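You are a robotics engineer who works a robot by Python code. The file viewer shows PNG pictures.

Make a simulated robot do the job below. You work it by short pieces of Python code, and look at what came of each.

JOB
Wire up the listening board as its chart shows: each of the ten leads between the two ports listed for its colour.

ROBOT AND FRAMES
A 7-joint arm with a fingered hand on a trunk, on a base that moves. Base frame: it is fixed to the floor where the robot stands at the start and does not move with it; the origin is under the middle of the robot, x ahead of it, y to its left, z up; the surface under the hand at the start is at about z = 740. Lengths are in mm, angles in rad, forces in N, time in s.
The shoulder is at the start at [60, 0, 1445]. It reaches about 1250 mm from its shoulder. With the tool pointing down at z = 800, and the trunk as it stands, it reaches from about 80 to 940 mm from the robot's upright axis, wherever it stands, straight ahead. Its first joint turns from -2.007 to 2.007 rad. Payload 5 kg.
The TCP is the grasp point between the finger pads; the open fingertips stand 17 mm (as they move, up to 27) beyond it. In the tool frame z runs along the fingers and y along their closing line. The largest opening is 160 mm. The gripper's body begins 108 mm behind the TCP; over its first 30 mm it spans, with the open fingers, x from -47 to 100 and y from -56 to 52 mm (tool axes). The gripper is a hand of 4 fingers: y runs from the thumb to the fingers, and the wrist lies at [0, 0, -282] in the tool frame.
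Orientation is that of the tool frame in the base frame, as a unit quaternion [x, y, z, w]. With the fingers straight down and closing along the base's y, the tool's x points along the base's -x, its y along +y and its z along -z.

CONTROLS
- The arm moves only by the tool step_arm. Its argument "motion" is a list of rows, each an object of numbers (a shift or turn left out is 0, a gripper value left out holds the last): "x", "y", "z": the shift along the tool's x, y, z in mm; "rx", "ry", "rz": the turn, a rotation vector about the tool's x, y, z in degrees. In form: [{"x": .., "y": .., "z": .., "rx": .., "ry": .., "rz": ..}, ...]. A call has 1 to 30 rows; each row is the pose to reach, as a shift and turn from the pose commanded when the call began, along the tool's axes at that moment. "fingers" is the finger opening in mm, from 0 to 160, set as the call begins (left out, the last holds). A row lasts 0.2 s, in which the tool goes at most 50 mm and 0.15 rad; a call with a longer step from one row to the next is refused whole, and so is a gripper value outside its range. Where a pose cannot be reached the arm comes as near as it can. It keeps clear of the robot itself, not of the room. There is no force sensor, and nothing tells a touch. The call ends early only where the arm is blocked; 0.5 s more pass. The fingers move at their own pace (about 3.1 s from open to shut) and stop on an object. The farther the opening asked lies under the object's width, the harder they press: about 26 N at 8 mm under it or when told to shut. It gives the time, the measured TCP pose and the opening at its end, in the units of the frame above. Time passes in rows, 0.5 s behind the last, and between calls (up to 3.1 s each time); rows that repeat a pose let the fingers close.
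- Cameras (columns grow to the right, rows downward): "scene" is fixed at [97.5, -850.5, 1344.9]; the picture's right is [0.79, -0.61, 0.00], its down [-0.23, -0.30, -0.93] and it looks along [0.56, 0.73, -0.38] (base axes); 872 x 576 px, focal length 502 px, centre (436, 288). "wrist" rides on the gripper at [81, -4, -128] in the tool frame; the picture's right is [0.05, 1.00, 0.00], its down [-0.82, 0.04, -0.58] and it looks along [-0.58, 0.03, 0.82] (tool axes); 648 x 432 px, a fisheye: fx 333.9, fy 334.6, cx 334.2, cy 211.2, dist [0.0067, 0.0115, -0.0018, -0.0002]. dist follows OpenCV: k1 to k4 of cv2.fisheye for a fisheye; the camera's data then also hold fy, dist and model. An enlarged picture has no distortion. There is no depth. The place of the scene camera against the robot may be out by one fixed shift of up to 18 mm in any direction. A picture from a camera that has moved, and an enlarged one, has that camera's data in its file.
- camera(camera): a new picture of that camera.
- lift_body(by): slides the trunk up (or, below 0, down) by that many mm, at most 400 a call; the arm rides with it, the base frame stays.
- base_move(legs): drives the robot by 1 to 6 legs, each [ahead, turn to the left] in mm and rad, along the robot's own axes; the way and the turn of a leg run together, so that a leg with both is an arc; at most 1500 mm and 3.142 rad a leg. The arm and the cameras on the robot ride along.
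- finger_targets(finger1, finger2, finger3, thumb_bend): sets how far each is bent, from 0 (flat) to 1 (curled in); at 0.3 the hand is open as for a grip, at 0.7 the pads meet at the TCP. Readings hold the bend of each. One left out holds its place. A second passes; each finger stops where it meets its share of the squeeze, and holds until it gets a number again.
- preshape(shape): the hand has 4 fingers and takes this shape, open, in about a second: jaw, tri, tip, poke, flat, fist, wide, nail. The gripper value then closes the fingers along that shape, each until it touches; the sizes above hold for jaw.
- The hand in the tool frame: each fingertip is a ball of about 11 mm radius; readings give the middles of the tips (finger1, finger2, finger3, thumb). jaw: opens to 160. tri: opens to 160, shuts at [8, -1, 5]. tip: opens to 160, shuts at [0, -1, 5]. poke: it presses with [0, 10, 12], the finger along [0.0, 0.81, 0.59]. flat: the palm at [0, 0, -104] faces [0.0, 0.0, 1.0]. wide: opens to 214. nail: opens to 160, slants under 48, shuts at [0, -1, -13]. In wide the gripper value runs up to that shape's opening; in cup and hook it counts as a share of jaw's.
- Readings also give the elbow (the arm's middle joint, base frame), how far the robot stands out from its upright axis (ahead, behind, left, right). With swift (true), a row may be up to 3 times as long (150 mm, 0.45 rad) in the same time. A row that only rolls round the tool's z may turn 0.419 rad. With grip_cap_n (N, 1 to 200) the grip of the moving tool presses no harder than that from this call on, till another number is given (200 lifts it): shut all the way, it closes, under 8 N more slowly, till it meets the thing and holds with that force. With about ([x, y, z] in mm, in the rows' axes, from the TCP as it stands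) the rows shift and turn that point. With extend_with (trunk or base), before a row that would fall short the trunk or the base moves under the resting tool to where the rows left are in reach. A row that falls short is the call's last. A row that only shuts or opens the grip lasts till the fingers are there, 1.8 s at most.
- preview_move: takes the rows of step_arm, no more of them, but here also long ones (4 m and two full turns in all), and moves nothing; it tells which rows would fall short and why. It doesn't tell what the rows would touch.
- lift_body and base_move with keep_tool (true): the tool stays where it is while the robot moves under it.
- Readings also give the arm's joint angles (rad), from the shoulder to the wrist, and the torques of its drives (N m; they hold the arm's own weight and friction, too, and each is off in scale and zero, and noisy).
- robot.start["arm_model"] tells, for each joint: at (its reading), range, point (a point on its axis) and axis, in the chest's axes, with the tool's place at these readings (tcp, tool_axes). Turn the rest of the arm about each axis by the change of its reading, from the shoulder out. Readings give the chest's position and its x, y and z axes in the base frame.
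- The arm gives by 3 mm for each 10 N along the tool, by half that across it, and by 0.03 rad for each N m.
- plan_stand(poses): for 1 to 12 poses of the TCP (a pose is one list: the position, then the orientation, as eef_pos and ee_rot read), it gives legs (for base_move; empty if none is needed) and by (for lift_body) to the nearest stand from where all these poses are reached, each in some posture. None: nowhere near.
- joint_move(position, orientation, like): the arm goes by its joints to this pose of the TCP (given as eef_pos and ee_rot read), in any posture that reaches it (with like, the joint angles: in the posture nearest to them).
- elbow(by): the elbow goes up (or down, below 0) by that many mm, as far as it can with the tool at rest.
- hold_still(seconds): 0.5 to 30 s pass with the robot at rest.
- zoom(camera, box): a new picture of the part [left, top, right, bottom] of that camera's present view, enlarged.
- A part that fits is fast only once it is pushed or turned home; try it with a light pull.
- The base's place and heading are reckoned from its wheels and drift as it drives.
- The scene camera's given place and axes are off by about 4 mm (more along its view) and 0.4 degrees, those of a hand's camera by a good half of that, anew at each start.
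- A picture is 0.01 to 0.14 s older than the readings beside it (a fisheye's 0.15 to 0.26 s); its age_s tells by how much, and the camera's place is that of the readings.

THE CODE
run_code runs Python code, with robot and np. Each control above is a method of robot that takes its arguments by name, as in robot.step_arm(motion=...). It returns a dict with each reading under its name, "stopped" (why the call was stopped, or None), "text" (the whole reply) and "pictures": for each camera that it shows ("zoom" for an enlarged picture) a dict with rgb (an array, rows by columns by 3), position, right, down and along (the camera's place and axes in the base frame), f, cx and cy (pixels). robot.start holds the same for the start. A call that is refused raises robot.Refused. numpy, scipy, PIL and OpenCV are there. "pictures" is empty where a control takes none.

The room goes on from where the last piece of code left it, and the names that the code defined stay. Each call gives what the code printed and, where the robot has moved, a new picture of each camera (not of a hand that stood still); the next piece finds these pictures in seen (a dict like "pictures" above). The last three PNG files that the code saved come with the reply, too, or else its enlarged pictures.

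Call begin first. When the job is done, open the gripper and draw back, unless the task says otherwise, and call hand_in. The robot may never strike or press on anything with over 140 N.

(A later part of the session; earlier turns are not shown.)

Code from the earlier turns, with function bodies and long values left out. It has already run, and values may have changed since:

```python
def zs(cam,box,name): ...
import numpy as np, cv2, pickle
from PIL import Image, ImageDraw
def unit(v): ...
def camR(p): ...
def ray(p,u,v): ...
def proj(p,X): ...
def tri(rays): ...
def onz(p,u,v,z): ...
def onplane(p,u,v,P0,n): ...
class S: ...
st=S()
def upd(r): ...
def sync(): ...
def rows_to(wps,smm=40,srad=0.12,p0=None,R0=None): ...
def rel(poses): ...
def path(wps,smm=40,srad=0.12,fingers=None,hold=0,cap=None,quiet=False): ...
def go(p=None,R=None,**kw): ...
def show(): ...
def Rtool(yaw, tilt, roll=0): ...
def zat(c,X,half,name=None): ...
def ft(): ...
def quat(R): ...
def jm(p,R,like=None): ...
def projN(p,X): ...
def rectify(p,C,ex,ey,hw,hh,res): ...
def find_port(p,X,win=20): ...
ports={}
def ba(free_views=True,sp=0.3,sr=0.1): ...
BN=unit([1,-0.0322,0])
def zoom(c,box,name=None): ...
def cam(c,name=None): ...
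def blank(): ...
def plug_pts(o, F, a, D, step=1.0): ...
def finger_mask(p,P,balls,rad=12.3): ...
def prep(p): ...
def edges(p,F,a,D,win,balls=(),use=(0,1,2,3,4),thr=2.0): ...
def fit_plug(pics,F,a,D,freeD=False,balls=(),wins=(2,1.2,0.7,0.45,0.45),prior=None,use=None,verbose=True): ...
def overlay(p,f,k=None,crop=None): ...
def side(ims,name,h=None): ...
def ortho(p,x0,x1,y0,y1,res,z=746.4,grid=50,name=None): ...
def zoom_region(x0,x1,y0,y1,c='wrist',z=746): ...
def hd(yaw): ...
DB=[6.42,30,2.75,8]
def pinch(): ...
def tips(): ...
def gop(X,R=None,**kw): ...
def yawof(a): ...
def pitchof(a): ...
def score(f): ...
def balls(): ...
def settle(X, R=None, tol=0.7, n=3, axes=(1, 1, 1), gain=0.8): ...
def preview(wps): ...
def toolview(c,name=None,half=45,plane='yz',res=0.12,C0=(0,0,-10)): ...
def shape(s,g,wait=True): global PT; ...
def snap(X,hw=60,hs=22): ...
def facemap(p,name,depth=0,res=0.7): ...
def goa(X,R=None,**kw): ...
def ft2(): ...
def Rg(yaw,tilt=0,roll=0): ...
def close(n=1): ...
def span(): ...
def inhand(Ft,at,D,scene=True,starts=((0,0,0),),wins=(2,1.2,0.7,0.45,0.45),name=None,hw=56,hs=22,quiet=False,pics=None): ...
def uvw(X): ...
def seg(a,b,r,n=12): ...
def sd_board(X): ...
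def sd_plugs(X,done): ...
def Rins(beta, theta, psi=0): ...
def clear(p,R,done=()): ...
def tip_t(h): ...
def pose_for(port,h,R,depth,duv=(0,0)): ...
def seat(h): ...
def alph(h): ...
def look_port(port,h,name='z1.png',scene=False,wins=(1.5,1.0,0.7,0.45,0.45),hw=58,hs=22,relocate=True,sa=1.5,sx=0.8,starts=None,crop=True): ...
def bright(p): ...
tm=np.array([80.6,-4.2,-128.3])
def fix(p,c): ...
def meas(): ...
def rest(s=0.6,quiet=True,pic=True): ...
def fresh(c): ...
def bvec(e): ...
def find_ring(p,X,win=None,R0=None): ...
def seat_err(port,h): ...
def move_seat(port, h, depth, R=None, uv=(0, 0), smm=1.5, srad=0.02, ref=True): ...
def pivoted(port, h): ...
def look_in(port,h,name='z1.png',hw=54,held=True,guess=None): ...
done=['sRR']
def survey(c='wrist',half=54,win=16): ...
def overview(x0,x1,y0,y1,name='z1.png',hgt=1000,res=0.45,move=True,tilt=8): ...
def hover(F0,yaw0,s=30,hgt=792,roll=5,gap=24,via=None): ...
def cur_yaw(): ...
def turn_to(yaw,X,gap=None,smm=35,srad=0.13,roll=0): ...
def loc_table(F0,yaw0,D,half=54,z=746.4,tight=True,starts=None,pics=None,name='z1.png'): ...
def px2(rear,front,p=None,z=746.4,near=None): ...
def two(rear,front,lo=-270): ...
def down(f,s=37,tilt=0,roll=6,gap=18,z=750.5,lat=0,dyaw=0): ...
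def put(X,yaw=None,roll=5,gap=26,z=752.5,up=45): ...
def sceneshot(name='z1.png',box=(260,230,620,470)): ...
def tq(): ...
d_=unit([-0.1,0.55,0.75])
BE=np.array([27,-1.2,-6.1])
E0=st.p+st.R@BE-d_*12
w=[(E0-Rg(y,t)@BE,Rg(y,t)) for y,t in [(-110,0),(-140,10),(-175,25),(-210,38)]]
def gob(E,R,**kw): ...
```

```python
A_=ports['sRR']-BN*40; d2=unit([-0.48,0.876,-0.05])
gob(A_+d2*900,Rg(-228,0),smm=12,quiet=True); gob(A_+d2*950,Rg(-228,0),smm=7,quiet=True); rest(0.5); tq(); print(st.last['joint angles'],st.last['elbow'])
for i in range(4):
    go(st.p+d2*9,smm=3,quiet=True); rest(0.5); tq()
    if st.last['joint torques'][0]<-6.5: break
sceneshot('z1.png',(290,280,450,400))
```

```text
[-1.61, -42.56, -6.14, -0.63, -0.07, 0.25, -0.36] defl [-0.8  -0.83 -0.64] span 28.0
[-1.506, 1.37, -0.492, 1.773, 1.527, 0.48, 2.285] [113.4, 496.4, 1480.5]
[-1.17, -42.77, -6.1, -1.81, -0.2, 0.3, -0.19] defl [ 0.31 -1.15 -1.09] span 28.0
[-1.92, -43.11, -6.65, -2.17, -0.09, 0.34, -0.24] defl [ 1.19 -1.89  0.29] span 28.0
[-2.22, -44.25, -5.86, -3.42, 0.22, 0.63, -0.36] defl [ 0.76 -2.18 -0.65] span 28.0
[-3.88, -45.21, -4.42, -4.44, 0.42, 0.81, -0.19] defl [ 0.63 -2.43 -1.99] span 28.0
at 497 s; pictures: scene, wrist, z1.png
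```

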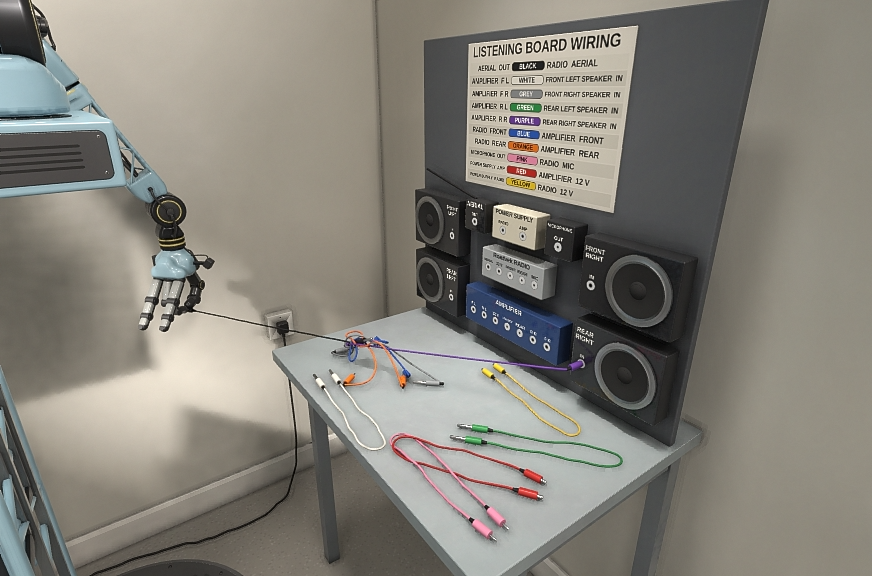

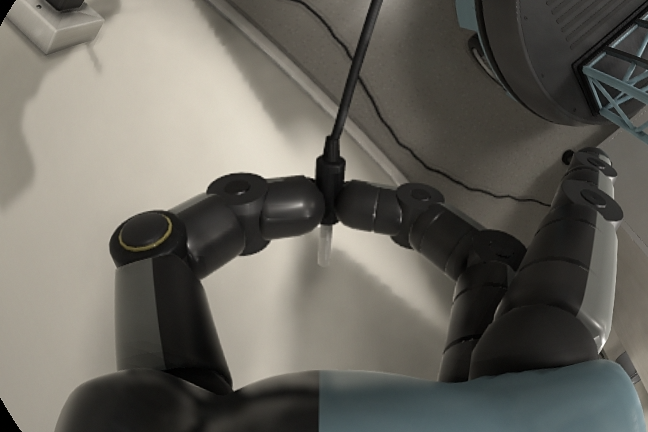

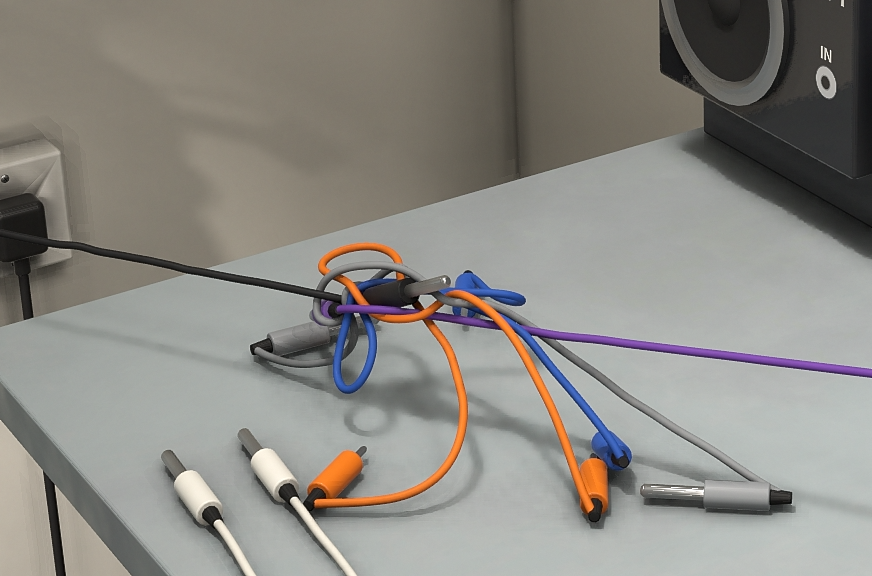

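```python
d3=unit([-0.7,0.7,0])
for i in range(7):
    go(st.p+d3*7,smm=3,quiet=True); rest(0.5); tq()
    t1=st.last['joint torques'][0]
    if t1<-8 or t1>-1.8: break
print(pinch()); sceneshot('z1.png',(290,280,450,400))
```

```text
[-4.27, -45.61, -4.9, -6.63, 0.56, 1.04, -0.2] defl [ 2.44 -4.73 -1.4 ] span 28.0
[-5.07, -47.25, -3.63, -7.64, 0.71, 1.24, -0.28] defl [ 2.57 -5.86 -0.91] span 28.2
[-6.62, -47.84, -2.91, -8.41, 1.06, 1.48, -0.32] defl [ 2.35 -6.8  -0.96] span 28.2
[-7.51, -49.12, -3.13, -9.93, 1.19, 1.6, -0.45] defl [ 2.16 -5.87 -0.86] span 28.2
[-7.99, -48.92, -1.45, -10.63, 1.43, 1.76, -0.36] defl [ 2.84 -6.85 -0.41] span 28.2
[-8.92, -50.71, -2.33, -10.96, 1.47, 1.79, -0.32] defl [ 3.62 -7.13 -0.01] span 28.2
[289.22 566.75 800.47]
at 509 s; pictures: scene, wrist, z1.png
```

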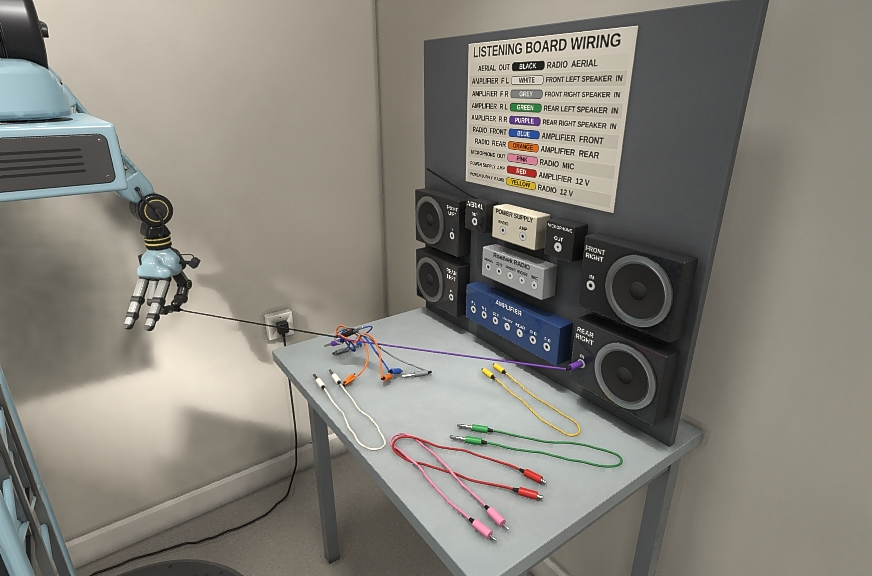

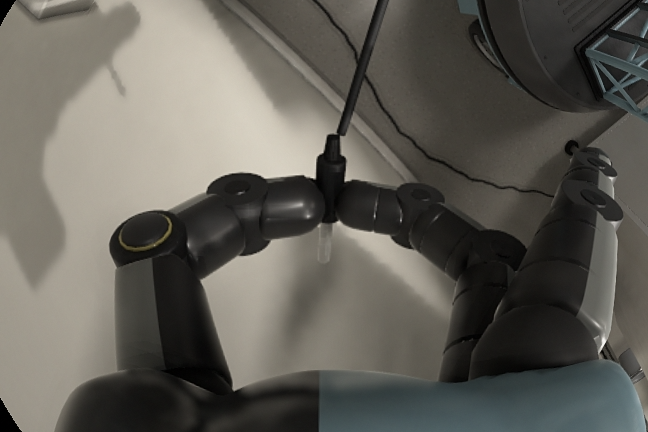

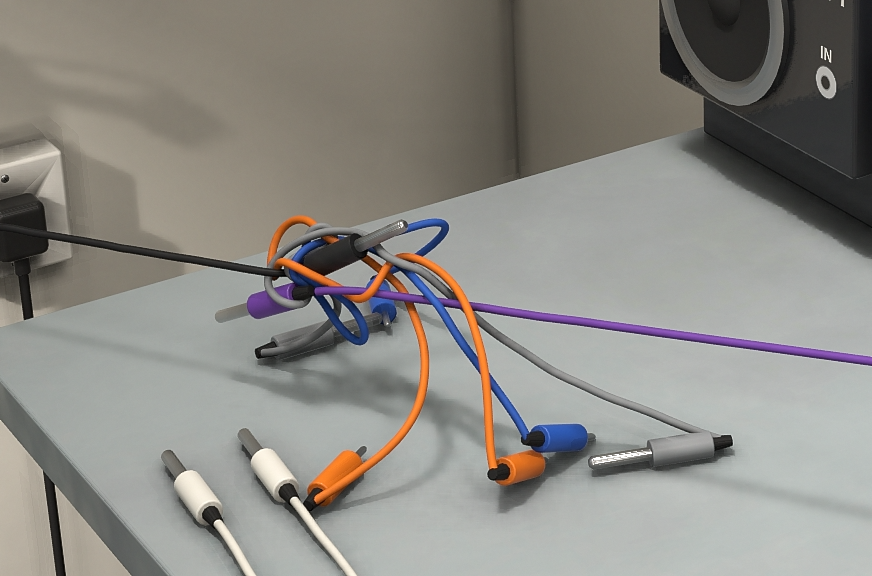

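```python
go(st.p-d3*45,smm=8,quiet=True); tq()
gob([420,450,850],Rg(-215,0),smm=15,quiet=True)
gob([600,330,880],Rg(-170,0),smm=18,quiet=True)
r=upd(robot.elbow(by=200))
turn_to(-110,[720,170,880],smm=18); turn_to(-90,[720,20,830],smm=15); rest(0.5)
print(st.last['joint angles'], span())
sceneshot('z1.png',(260,230,620,470))
```

```text
[-1.22, -42.0, -7.37, -1.43, -0.29, 0.17, -0.05] defl [ 0.71  0.19 -0.59] span 27.9
[0.005, 1.262, 0.045, 1.595, -0.155, 0.286, 0.159] 27.9
at 527 s; pictures: scene, wrist, z1.png
```

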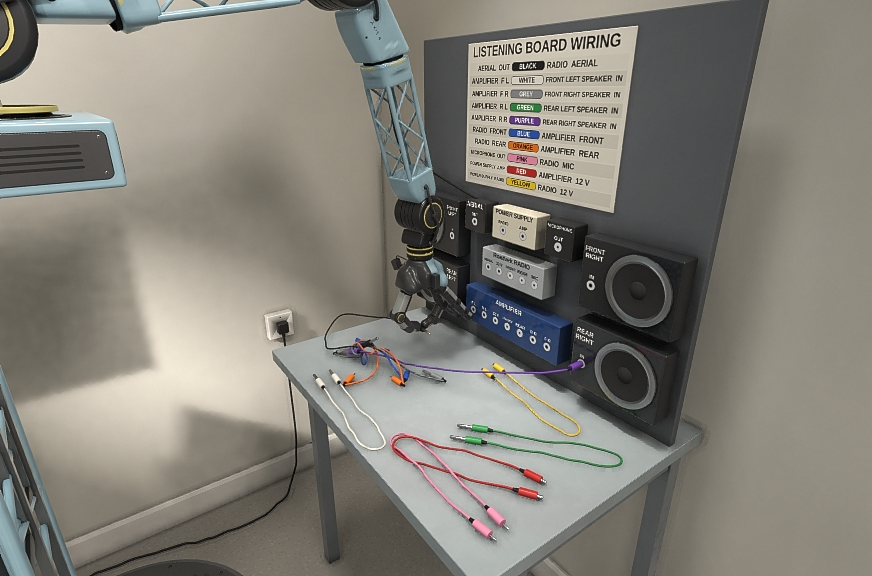

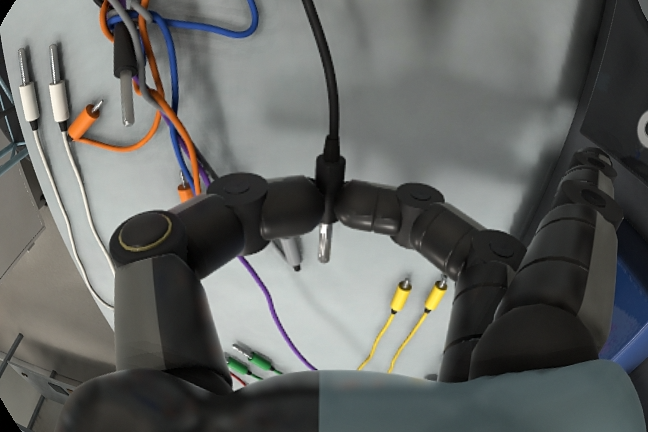

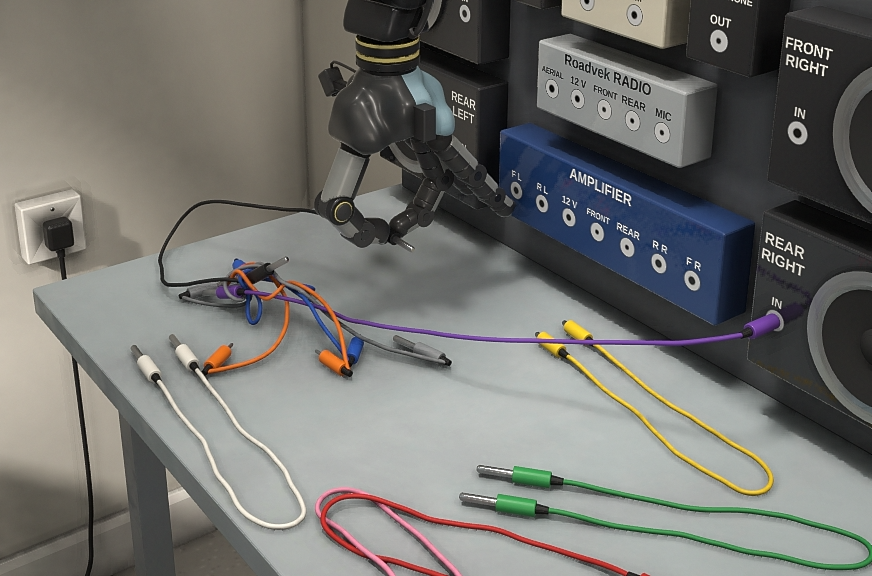

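```python
go(st.p-[25,0,0],quiet=True)
_path=path
def path(wps,smm=40,srad=0.12,margin=8,pm=3,**kw):
    c0=clear(st.p,st.R,done)
    for q,Q in rows_to(wps,10,0.05):
        c=clear(q,Q,done)
        if (c[0]<margin and c[0]<c0[0]-0.3) or (c[1]<pm and c[1]<c0[1]-0.3): raise RuntimeError('clearance %s at %s'%(c,q))
    return _path(wps,smm=smm,srad=srad,**kw)
put([700,30],yaw=-90)
go(st.p+[-40,0,100],fingers=150,quiet=True)
turn_to(-180,[560,110,900],gap=150); gop([545,110,860],Rg(-180,-30,0)); rest(0.8)
K=np.array([555,110,770]); zat('wrist',K,70,'z1.png')
ortho(zoom_region(460,740,-100,240,z=750),460,740,-100,240,0.4,name='z2.png')
```

```text
t 538.8 pos [551.6 109.9 849.6] err [ 0.6   0.4  -0.01] rot err deg [-0.11 -0.02 -0.03] gap 150.8 q [0.031, 1.279, 0.288, 2.257, 0.328, -0.953, 1.283]
at 540 s; pictures: scene, wrist, z1.png, z2.png
```

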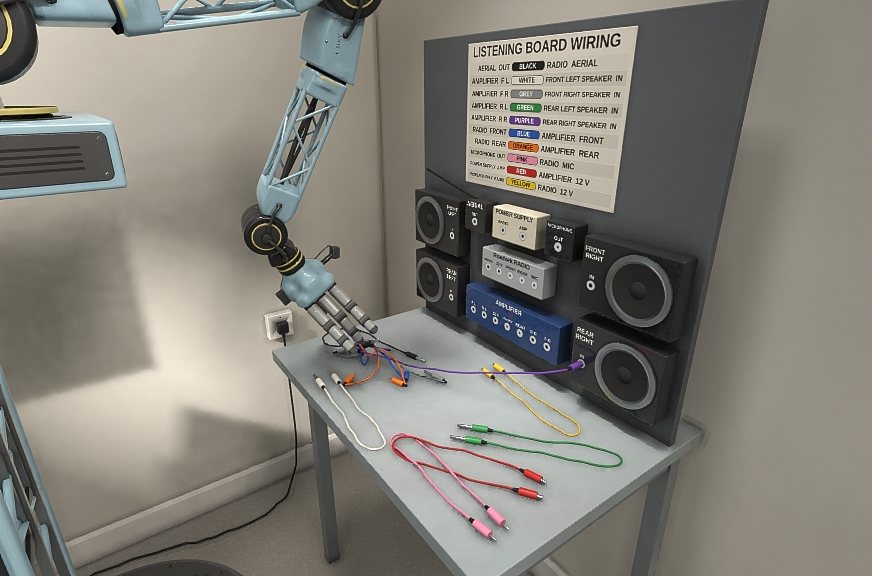

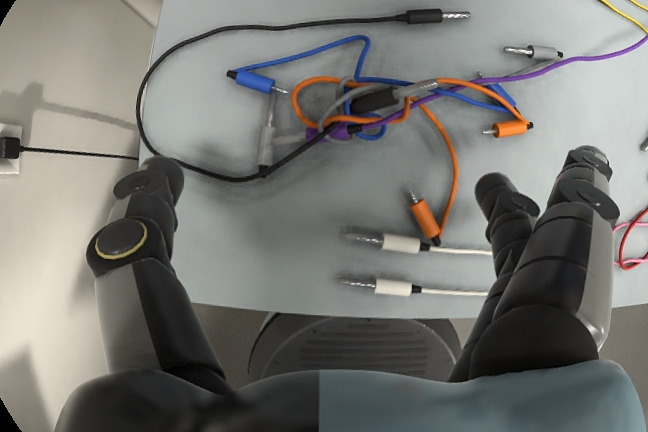

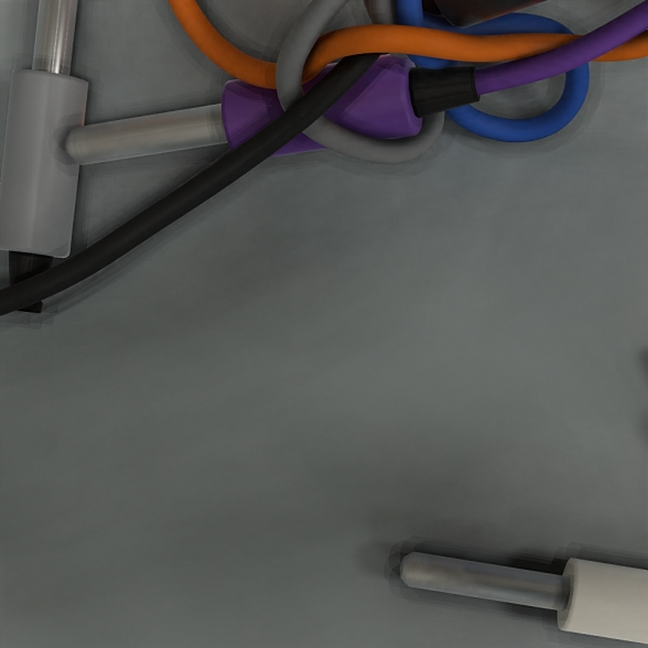

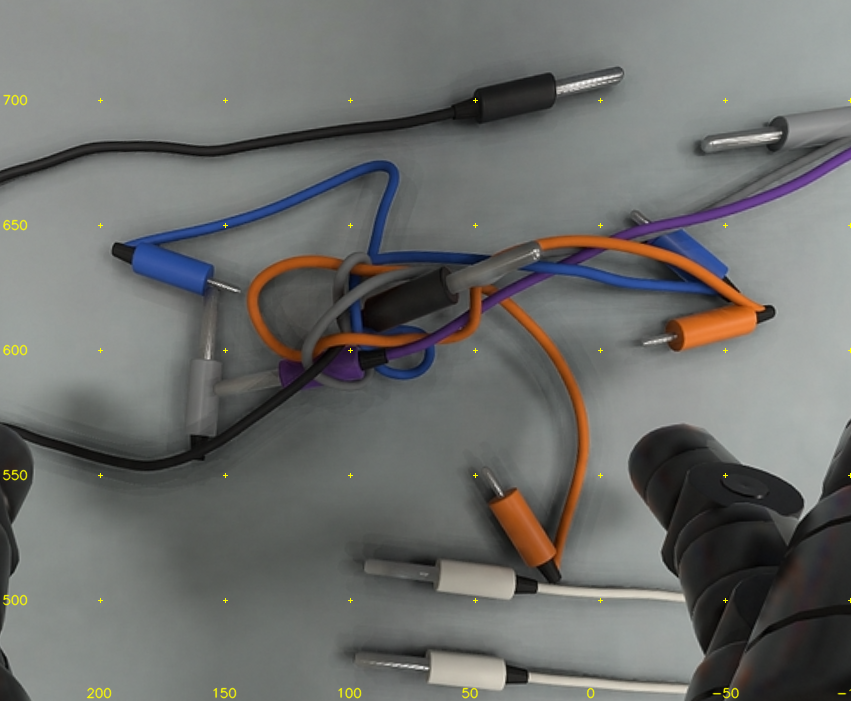

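```python
K=np.array([605,80,775])
def viewK(K,yaw,tilt,roll=0,dist=190,half=100,name='z1.png'):
    R=Rg(yaw,tilt,roll); cdir=R@unit([-0.58,0.03,0.82]); c=K-cdir*dist; p=c-R@tm
    path([(p,R)],fingers=150,quiet=True); rest(0.7); z=zat('wrist',K,half); im=bright(z)['rgb']; Image.fromarray(im).resize((800,800),Image.LANCZOS).save(name); return z
k1=viewK(K,-180,-35,dist=220,half=95,name='z1.png')
k2=viewK(K,-180,10,dist=220,half=95,name='z2.png')
go(st.p+[0,0,60],quiet=True); turn_to(0,[560,80,900]); 
k3=viewK(K,0,20,dist=230,half=95,name='z3.png')
```

```text
at 553 s; pictures: scene, wrist, z1.png, z2.png, z3.png
```

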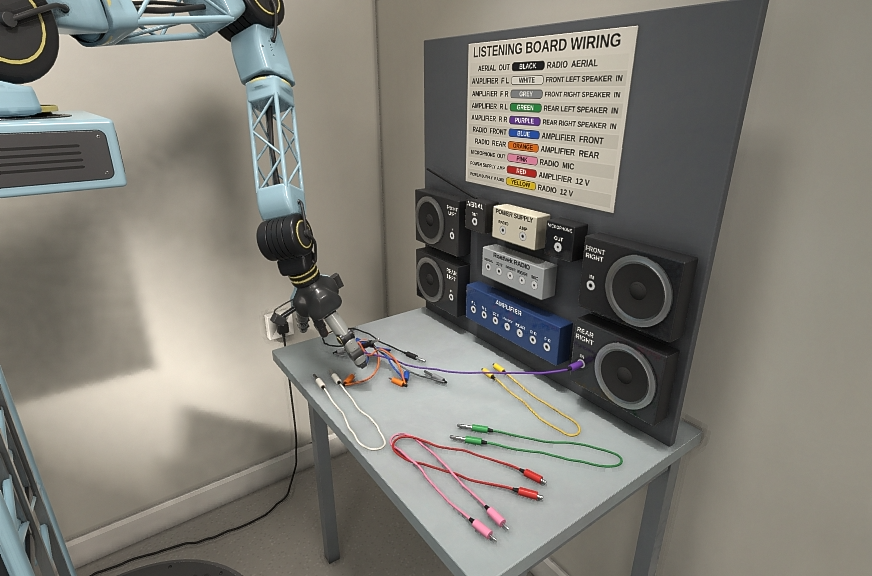

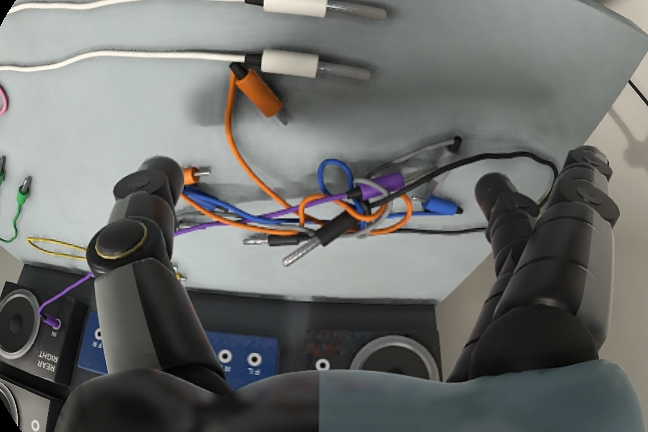

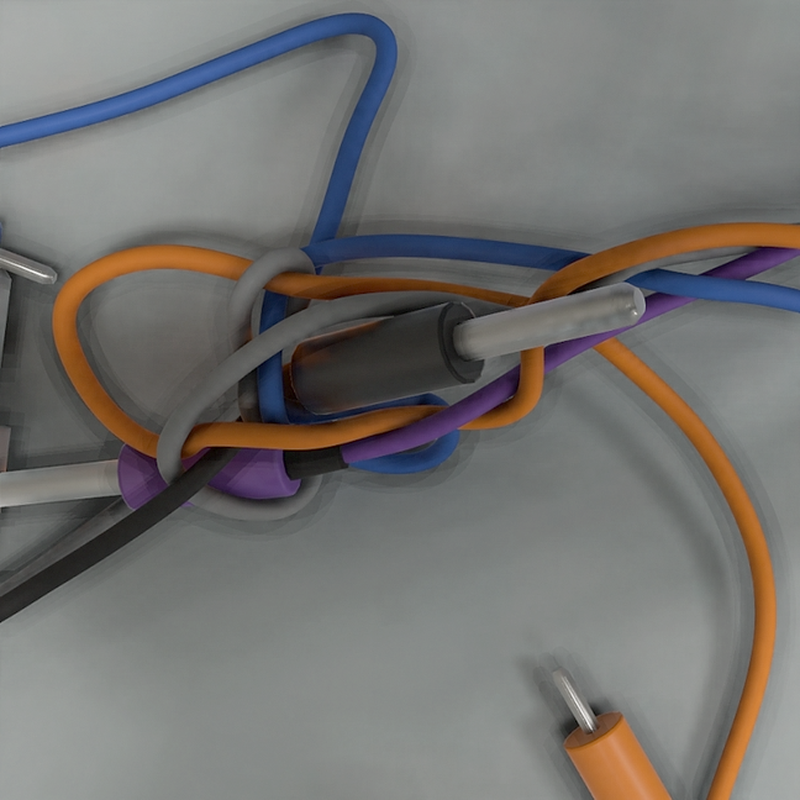

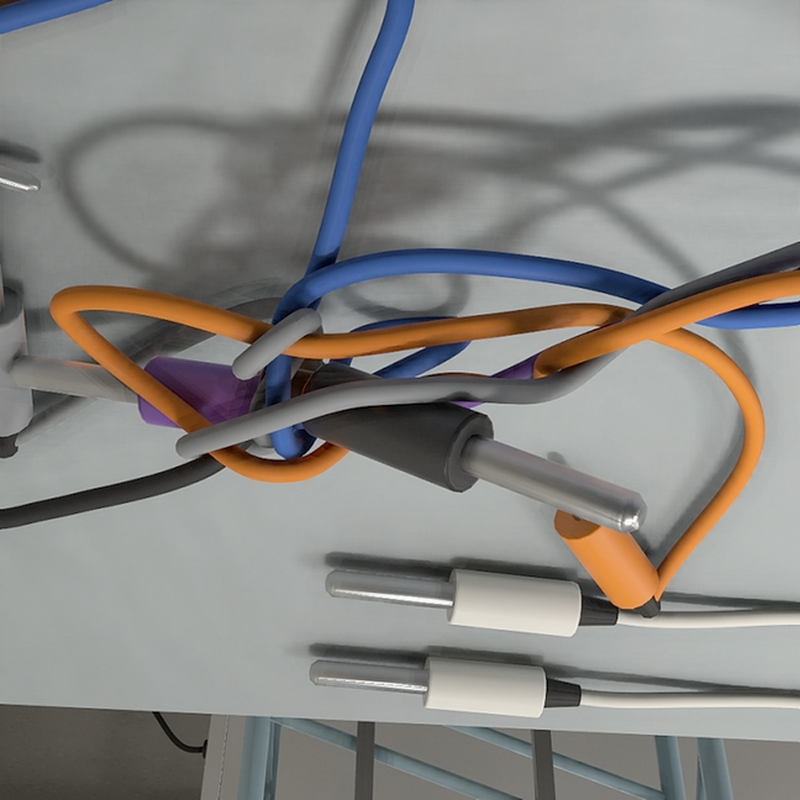

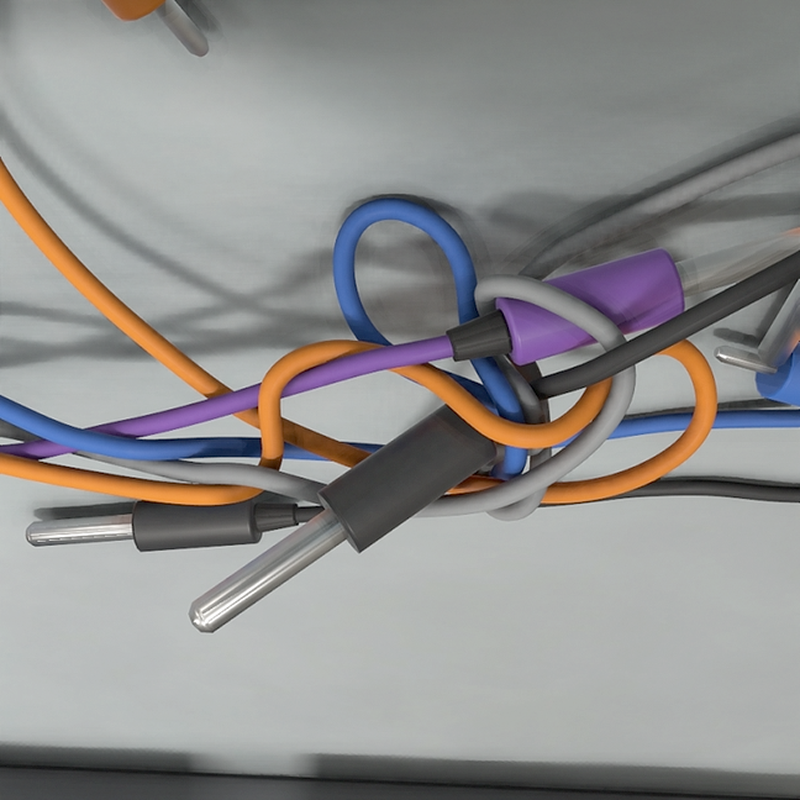

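```python
go(st.p+[0,0,90],quiet=True)
gop([720,-130,900],Rg(0,20,0),quiet=True)
shape('tip',6)
gop([790,-128,815],Rg(0,22,0),quiet=True); rest(0.7)
ortho(zoom_region(720,850,-210,-70),720,850,-210,-70,0.25,grid=20,name='z1.png')
```

```text
at 563 s; pictures: scene, wrist, z1.png
```

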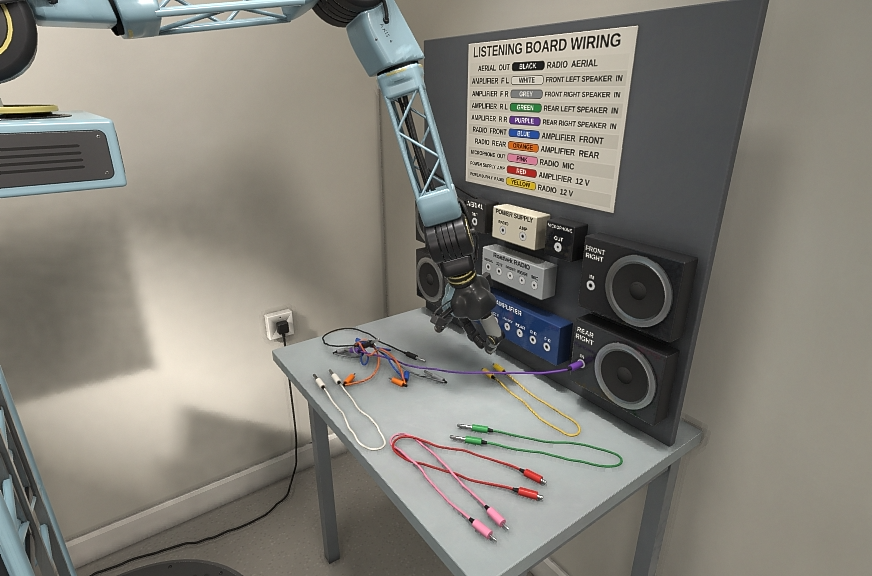

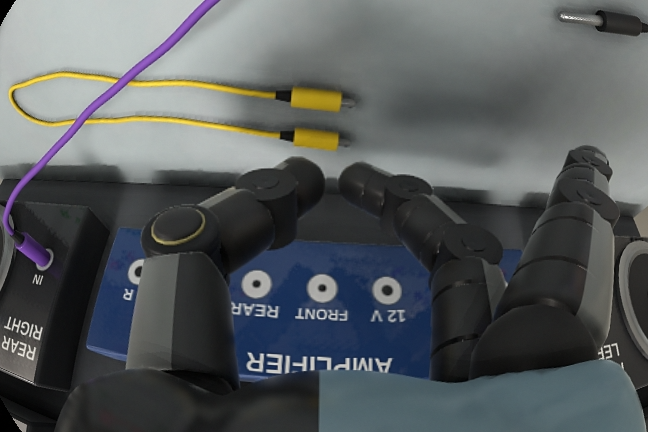

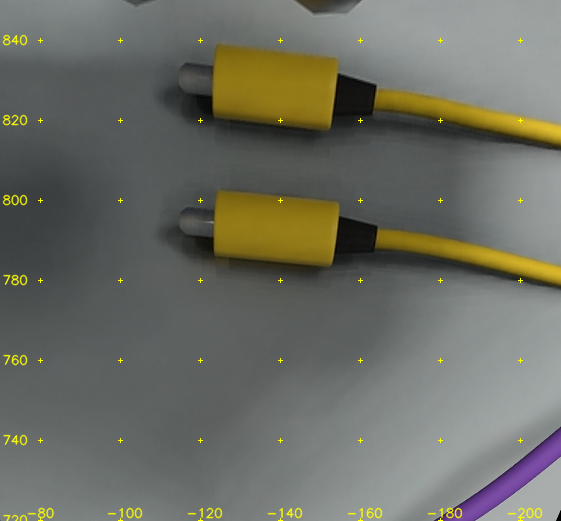

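```python
gop([812,-146,790],quiet=True); gop([812,-146,757.5],smm=8,quiet=True); rest(0.5); print(tips()[:,2])
gop([750,-146,757.5],smm=8,quiet=True); go(st.p+[5,0,45],smm=15,quiet=True); gop([720,-140,830],Rg(0,5)); rest(0.7)
ortho(zoom_region(680,850,-260,-70),680,850,-260,-70,0.3,grid=20,name='z1.png')
```

```text
[762.25 756.12 786.27 757.33]
t 570.0 pos [ 720.8 -139.4  835.4] err [1.24 0.3  0.42] rot err deg [-0.11 -0.04 -0.  ] gap 5.6 q [0.543, 1.29, 0.426, 1.644, -1.218, 0.4, -0.834]
at 571 s; pictures: scene, wrist, z1.png
```

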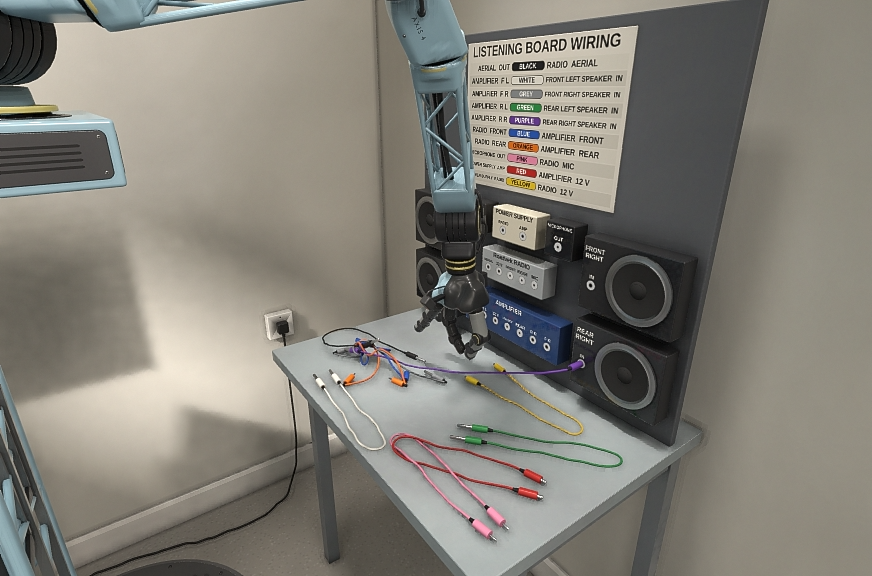

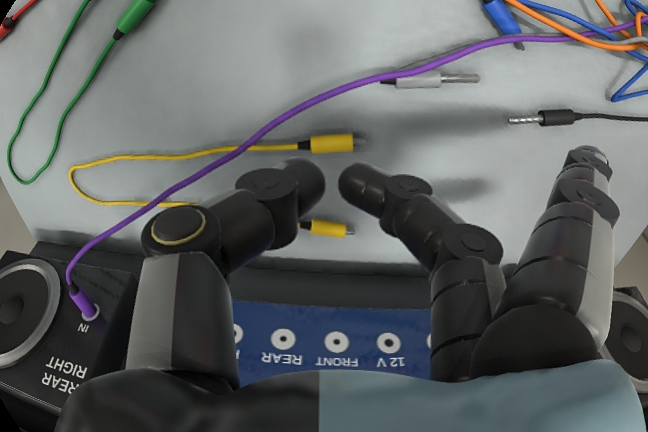

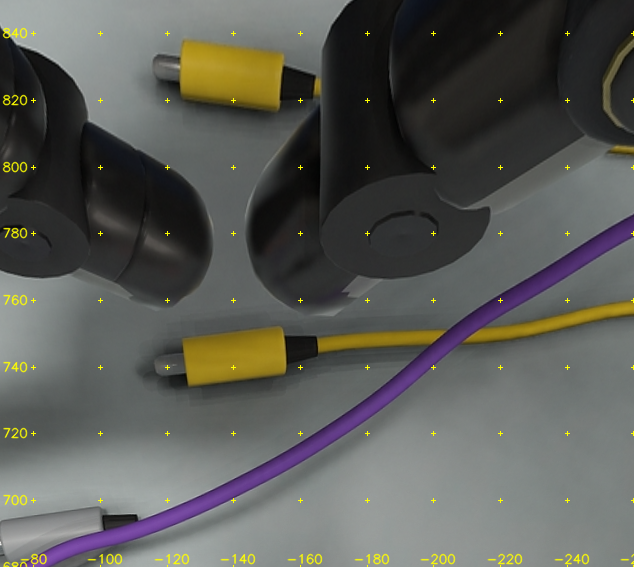

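```python
def elbow_up():
    upd(robot.elbow(by=200))
gop([700,-135,880],Rg(0,0),quiet=True); elbow_up(); shape('nail',None)
hover([742,-125],-264,s=15,gap=24,hgt=800)
f=loc_table([742,-125],-264,DB)
```

```text
Traceback (most recent call last):
  File "code78", line 5, in <module>
    hover([742,-125],-264,s=15,gap=24,hgt=800)
    ~~~~~^^^^^^^^^^^^^^^^^^^^^^^^^^^^^^^^^^^^^
  File "code55", line 4, in hover
    turn_to(yaw0,[X[0],X[1],max(pinch()[2],hgt+60)] if via is None else via,gap)
    ~~~~~~~^^^^^^^^^^^^^^^^^^^^^^^^^^^^^^^^^^^^^^^^^^^^^^^^^^^^^^^^^^^^^^^^^^^^^
  File "code55", line 14, in turn_to
    return path(w,smm=smm,srad=srad,fingers=gap,quiet=True)
  File "code74", line 8, in path
    if (c[0]<margin and c[0]<c0[0]-0.3) or (c[1]<pm and c[1]<c0[1]-0.3): raise RuntimeError('clearance %s at %s'%(c,q))
                                                                         ^^^^^^^^^^^^^^^^^^^^^^^^^^^^^^^^^^^^^^^^^^^^^^
RuntimeError: clearance (np.float64(6.6222849795783), np.float64(213.49571256212715), np.float64(145.85473684210524), array([-30., 125., -15.])) at [ 710.96 -136.13  884.85]
at 574 s; pictures: scene, wrist
```

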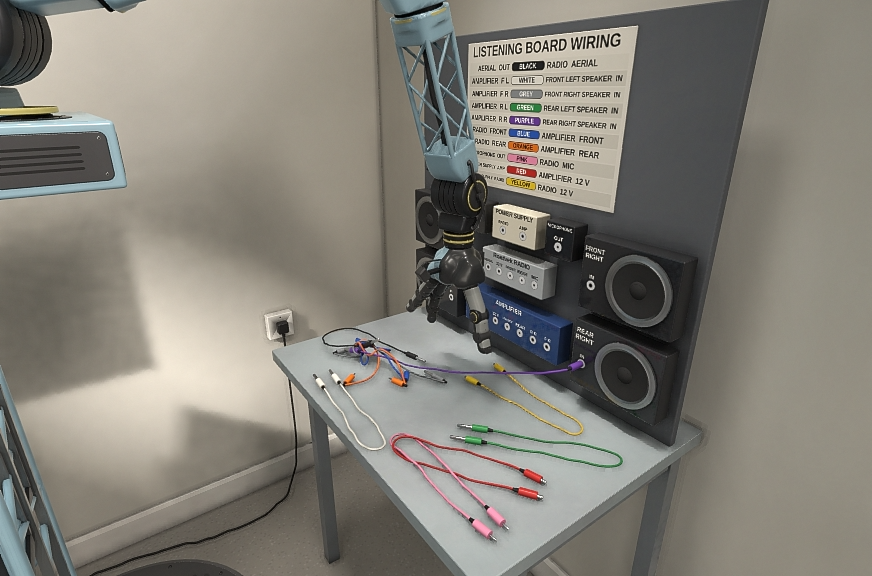

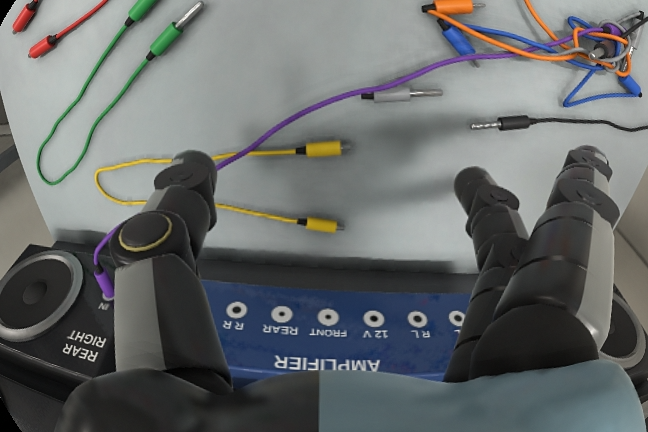

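```python
def hover(F0,yaw0,s=30,hgt=792,roll=5,gap=24,hz=880):
    X=np.array([F0[0],F0[1],hgt])-hd(yaw0)*s; z=max(pinch()[2],hz)
    if pinch()[2]<z-5: go(st.p+[0,0,z-pinch()[2]],quiet=True)
    if abs(yaw0-cur_yaw())>25:
        if pinch()[0]>665: go(st.p+[660-pinch()[0],0,0],quiet=True)
        turn_to(yaw0,[min(X[0],660),X[1],z],gap)
    gop([X[0],X[1],min(z,hz)],Rg(yaw0,0,roll),quiet=True,fingers=gap)
    gop(X,quiet=True,smm=25); rest(0.7); print('q',st.last['joint angles'])
hover([742,-125],-264,s=15,gap=24,hgt=800)
f=loc_table([742,-125],-264,DB)
```

```text
q [-0.213, 1.506, -0.625, 1.36, 1.08, 0.73, 2.187]
plug F [ 742.25 -125.58  746.4 ] yaw -262.6 pitch 0.0 [[48, 17, 13, 1, 1]]
at 586 s; pictures: scene, wrist, z1.png
```

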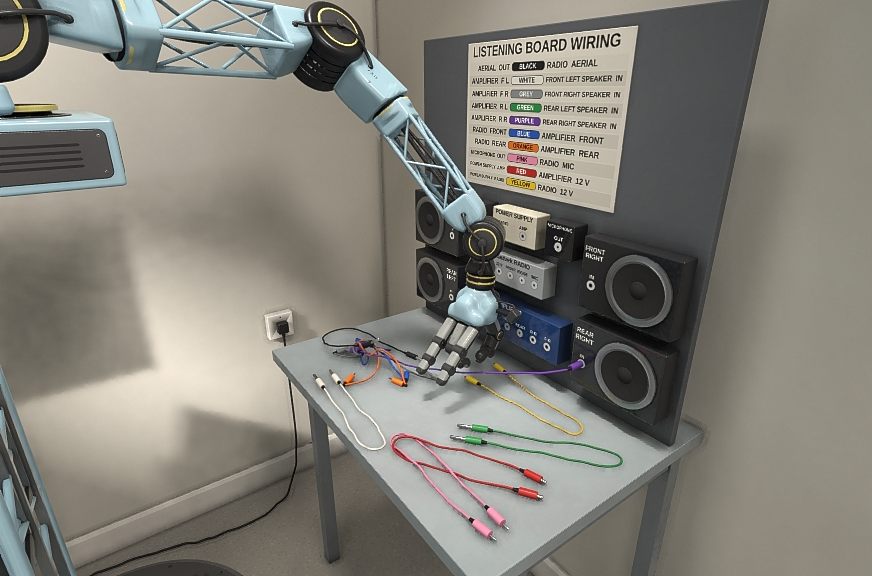

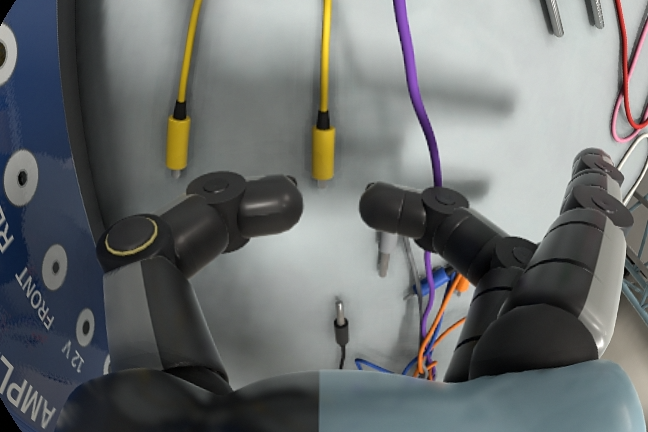

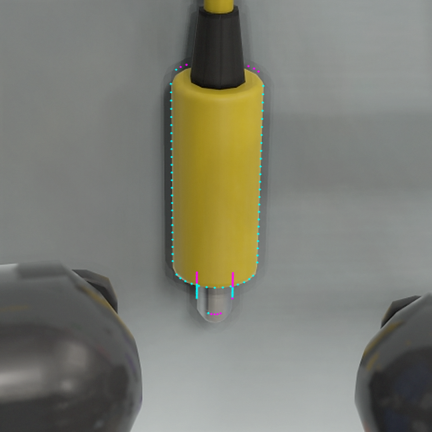

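```python
DB=[6.42,30,2.75,9.5]
down(f,s=14,roll=6,gap=21); close(2)
go(st.p+[0,0,24],smm=8,quiet=True); rest(); print(span())
assert 25<span()<29
gop([755,-90,812],smm=12,quiet=True); gop([762,60,815],smm=15,quiet=True); rest(0.5,pic=False); sceneshot('z1.png',(300,270,620,470))
gop([750,190,800],smm=15,quiet=True); rest(0.5); print(st.last['joint angles'])
sceneshot('z2.png',(300,270,620,470))
```

```text
down err along -0.3 left -0.1 z 0.4 tips z [767.05 751.38 764.21 749.8 ] gap 20.2
closed gap 5.3 span 29.1 [ -0.4  12.2 -12.3] [  0.5 -16.9 -15.2]
26.5
Traceback (most recent call last):
  File "code80", line 6, in <module>
    gop([755,-90,812],smm=12,quiet=True); gop([762,60,815],smm=15,quiet=True); rest(0.5,pic=False); sceneshot('z1.png',(300,270,620,470))
                                          ~~~^^^^^^^^^^^^^^^^^^^^^^^^^^^^^^^^
  File "code19", line 10, in gop
    return go(np.array(X,float)-R@PT,R,**kw)
  File "code74", line 8, in path
    if (c[0]<margin and c[0]<c0[0]-0.3) or (c[1]<pm and c[1]<c0[1]-0.3): raise RuntimeError('clearance %s at %s'%(c,q))
                                                                         ^^^^^^^^^^^^^^^^^^^^^^^^^^^^^^^^^^^^^^^^^^^^^^
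RuntimeError: clearance (np.float64(7.906353014951179), np.float64(215.45260000595323), np.float64(60.59838107335554), array([   0.,    0., -282.])) at [755.89 -33.98 801.24]
at 596 s; pictures: scene, wrist
```

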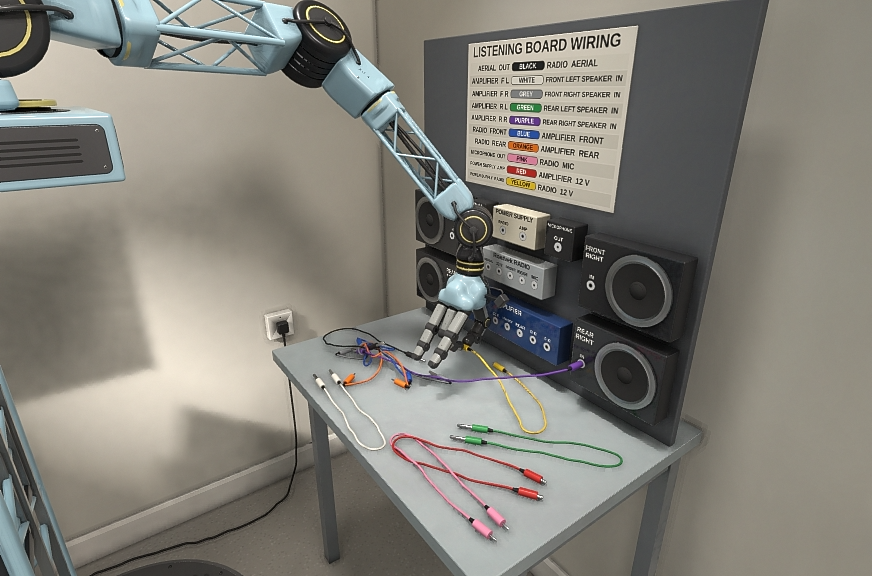

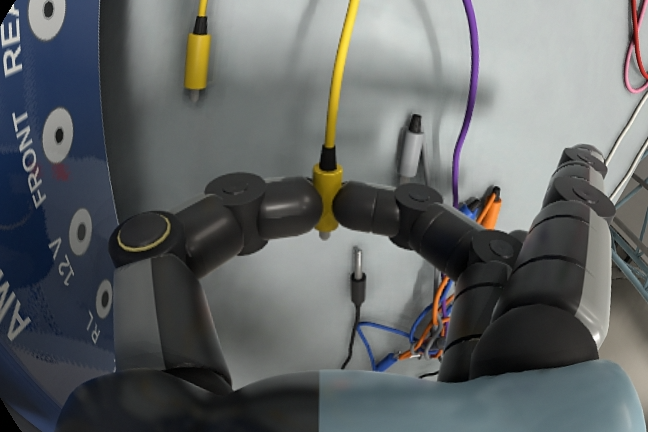

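```python
gop([755,-60,815],Rg(-262,0,0),smm=15,quiet=True); gop([762,60,818],smm=15,quiet=True); rest(0.5,pic=False); sceneshot('z1.png',(300,270,620,470))
gop([750,195,805],smm=15,quiet=True); rest(0.5); print(st.last['joint angles'])
sceneshot('z2.png',(300,270,620,470))
```

```text
[-0.658, 1.504, -0.586, 1.356, 1.161, 0.649, 2.545]
at 603 s; pictures: scene, wrist, z1.png, z2.png
```

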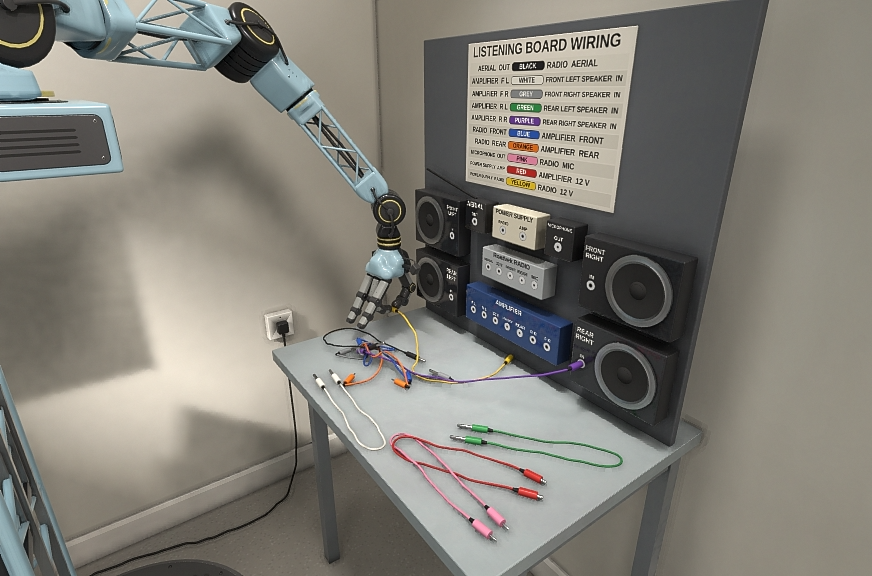

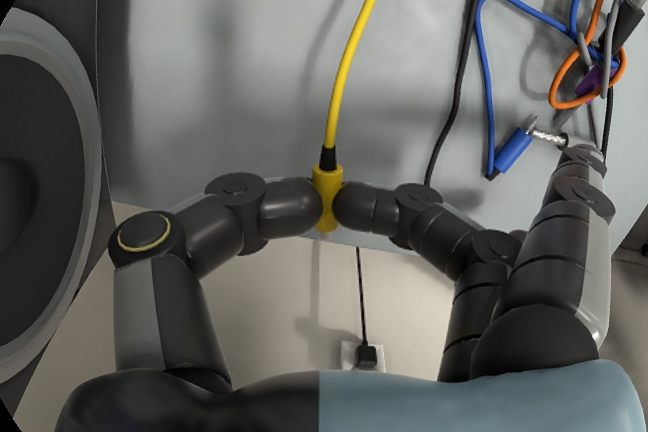

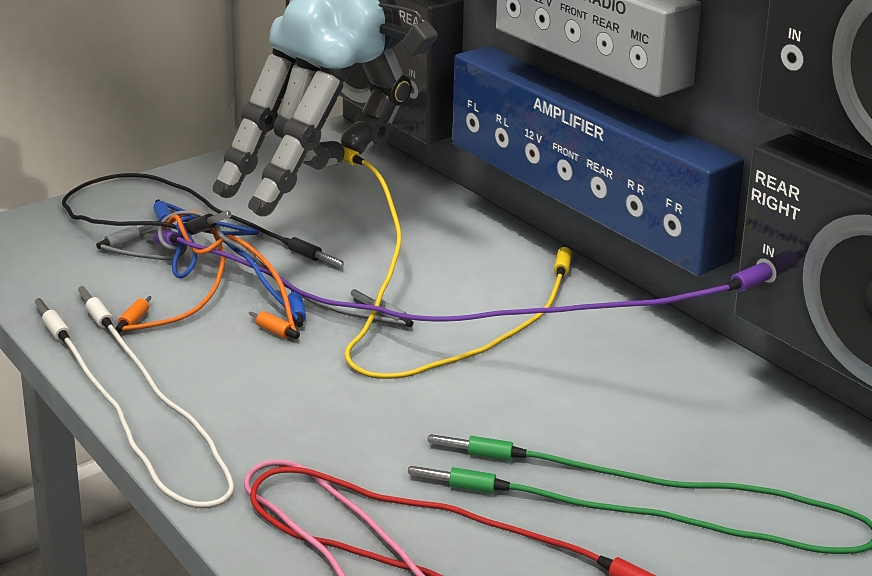

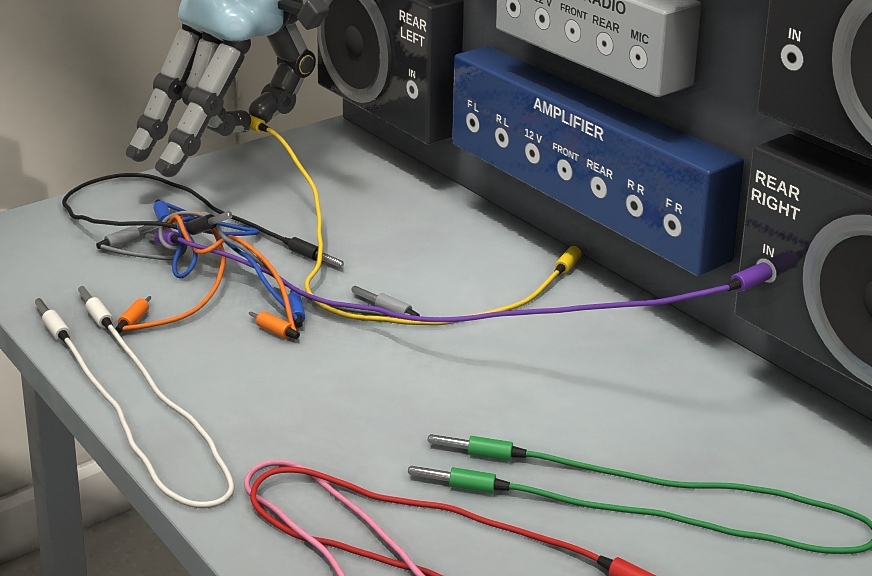

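```python
gop([775,300,850],smm=15,quiet=True); gop([790,380,860],smm=12,quiet=True); rest(0.5,pic=False); sceneshot('z1.png',(300,270,620,470)); print(st.last['joint angles'])
```

```text
[-0.813, 1.536, -0.698, 1.051, 1.004, 0.869, 2.993]
at 608 s; pictures: scene, wrist, z1.png
```

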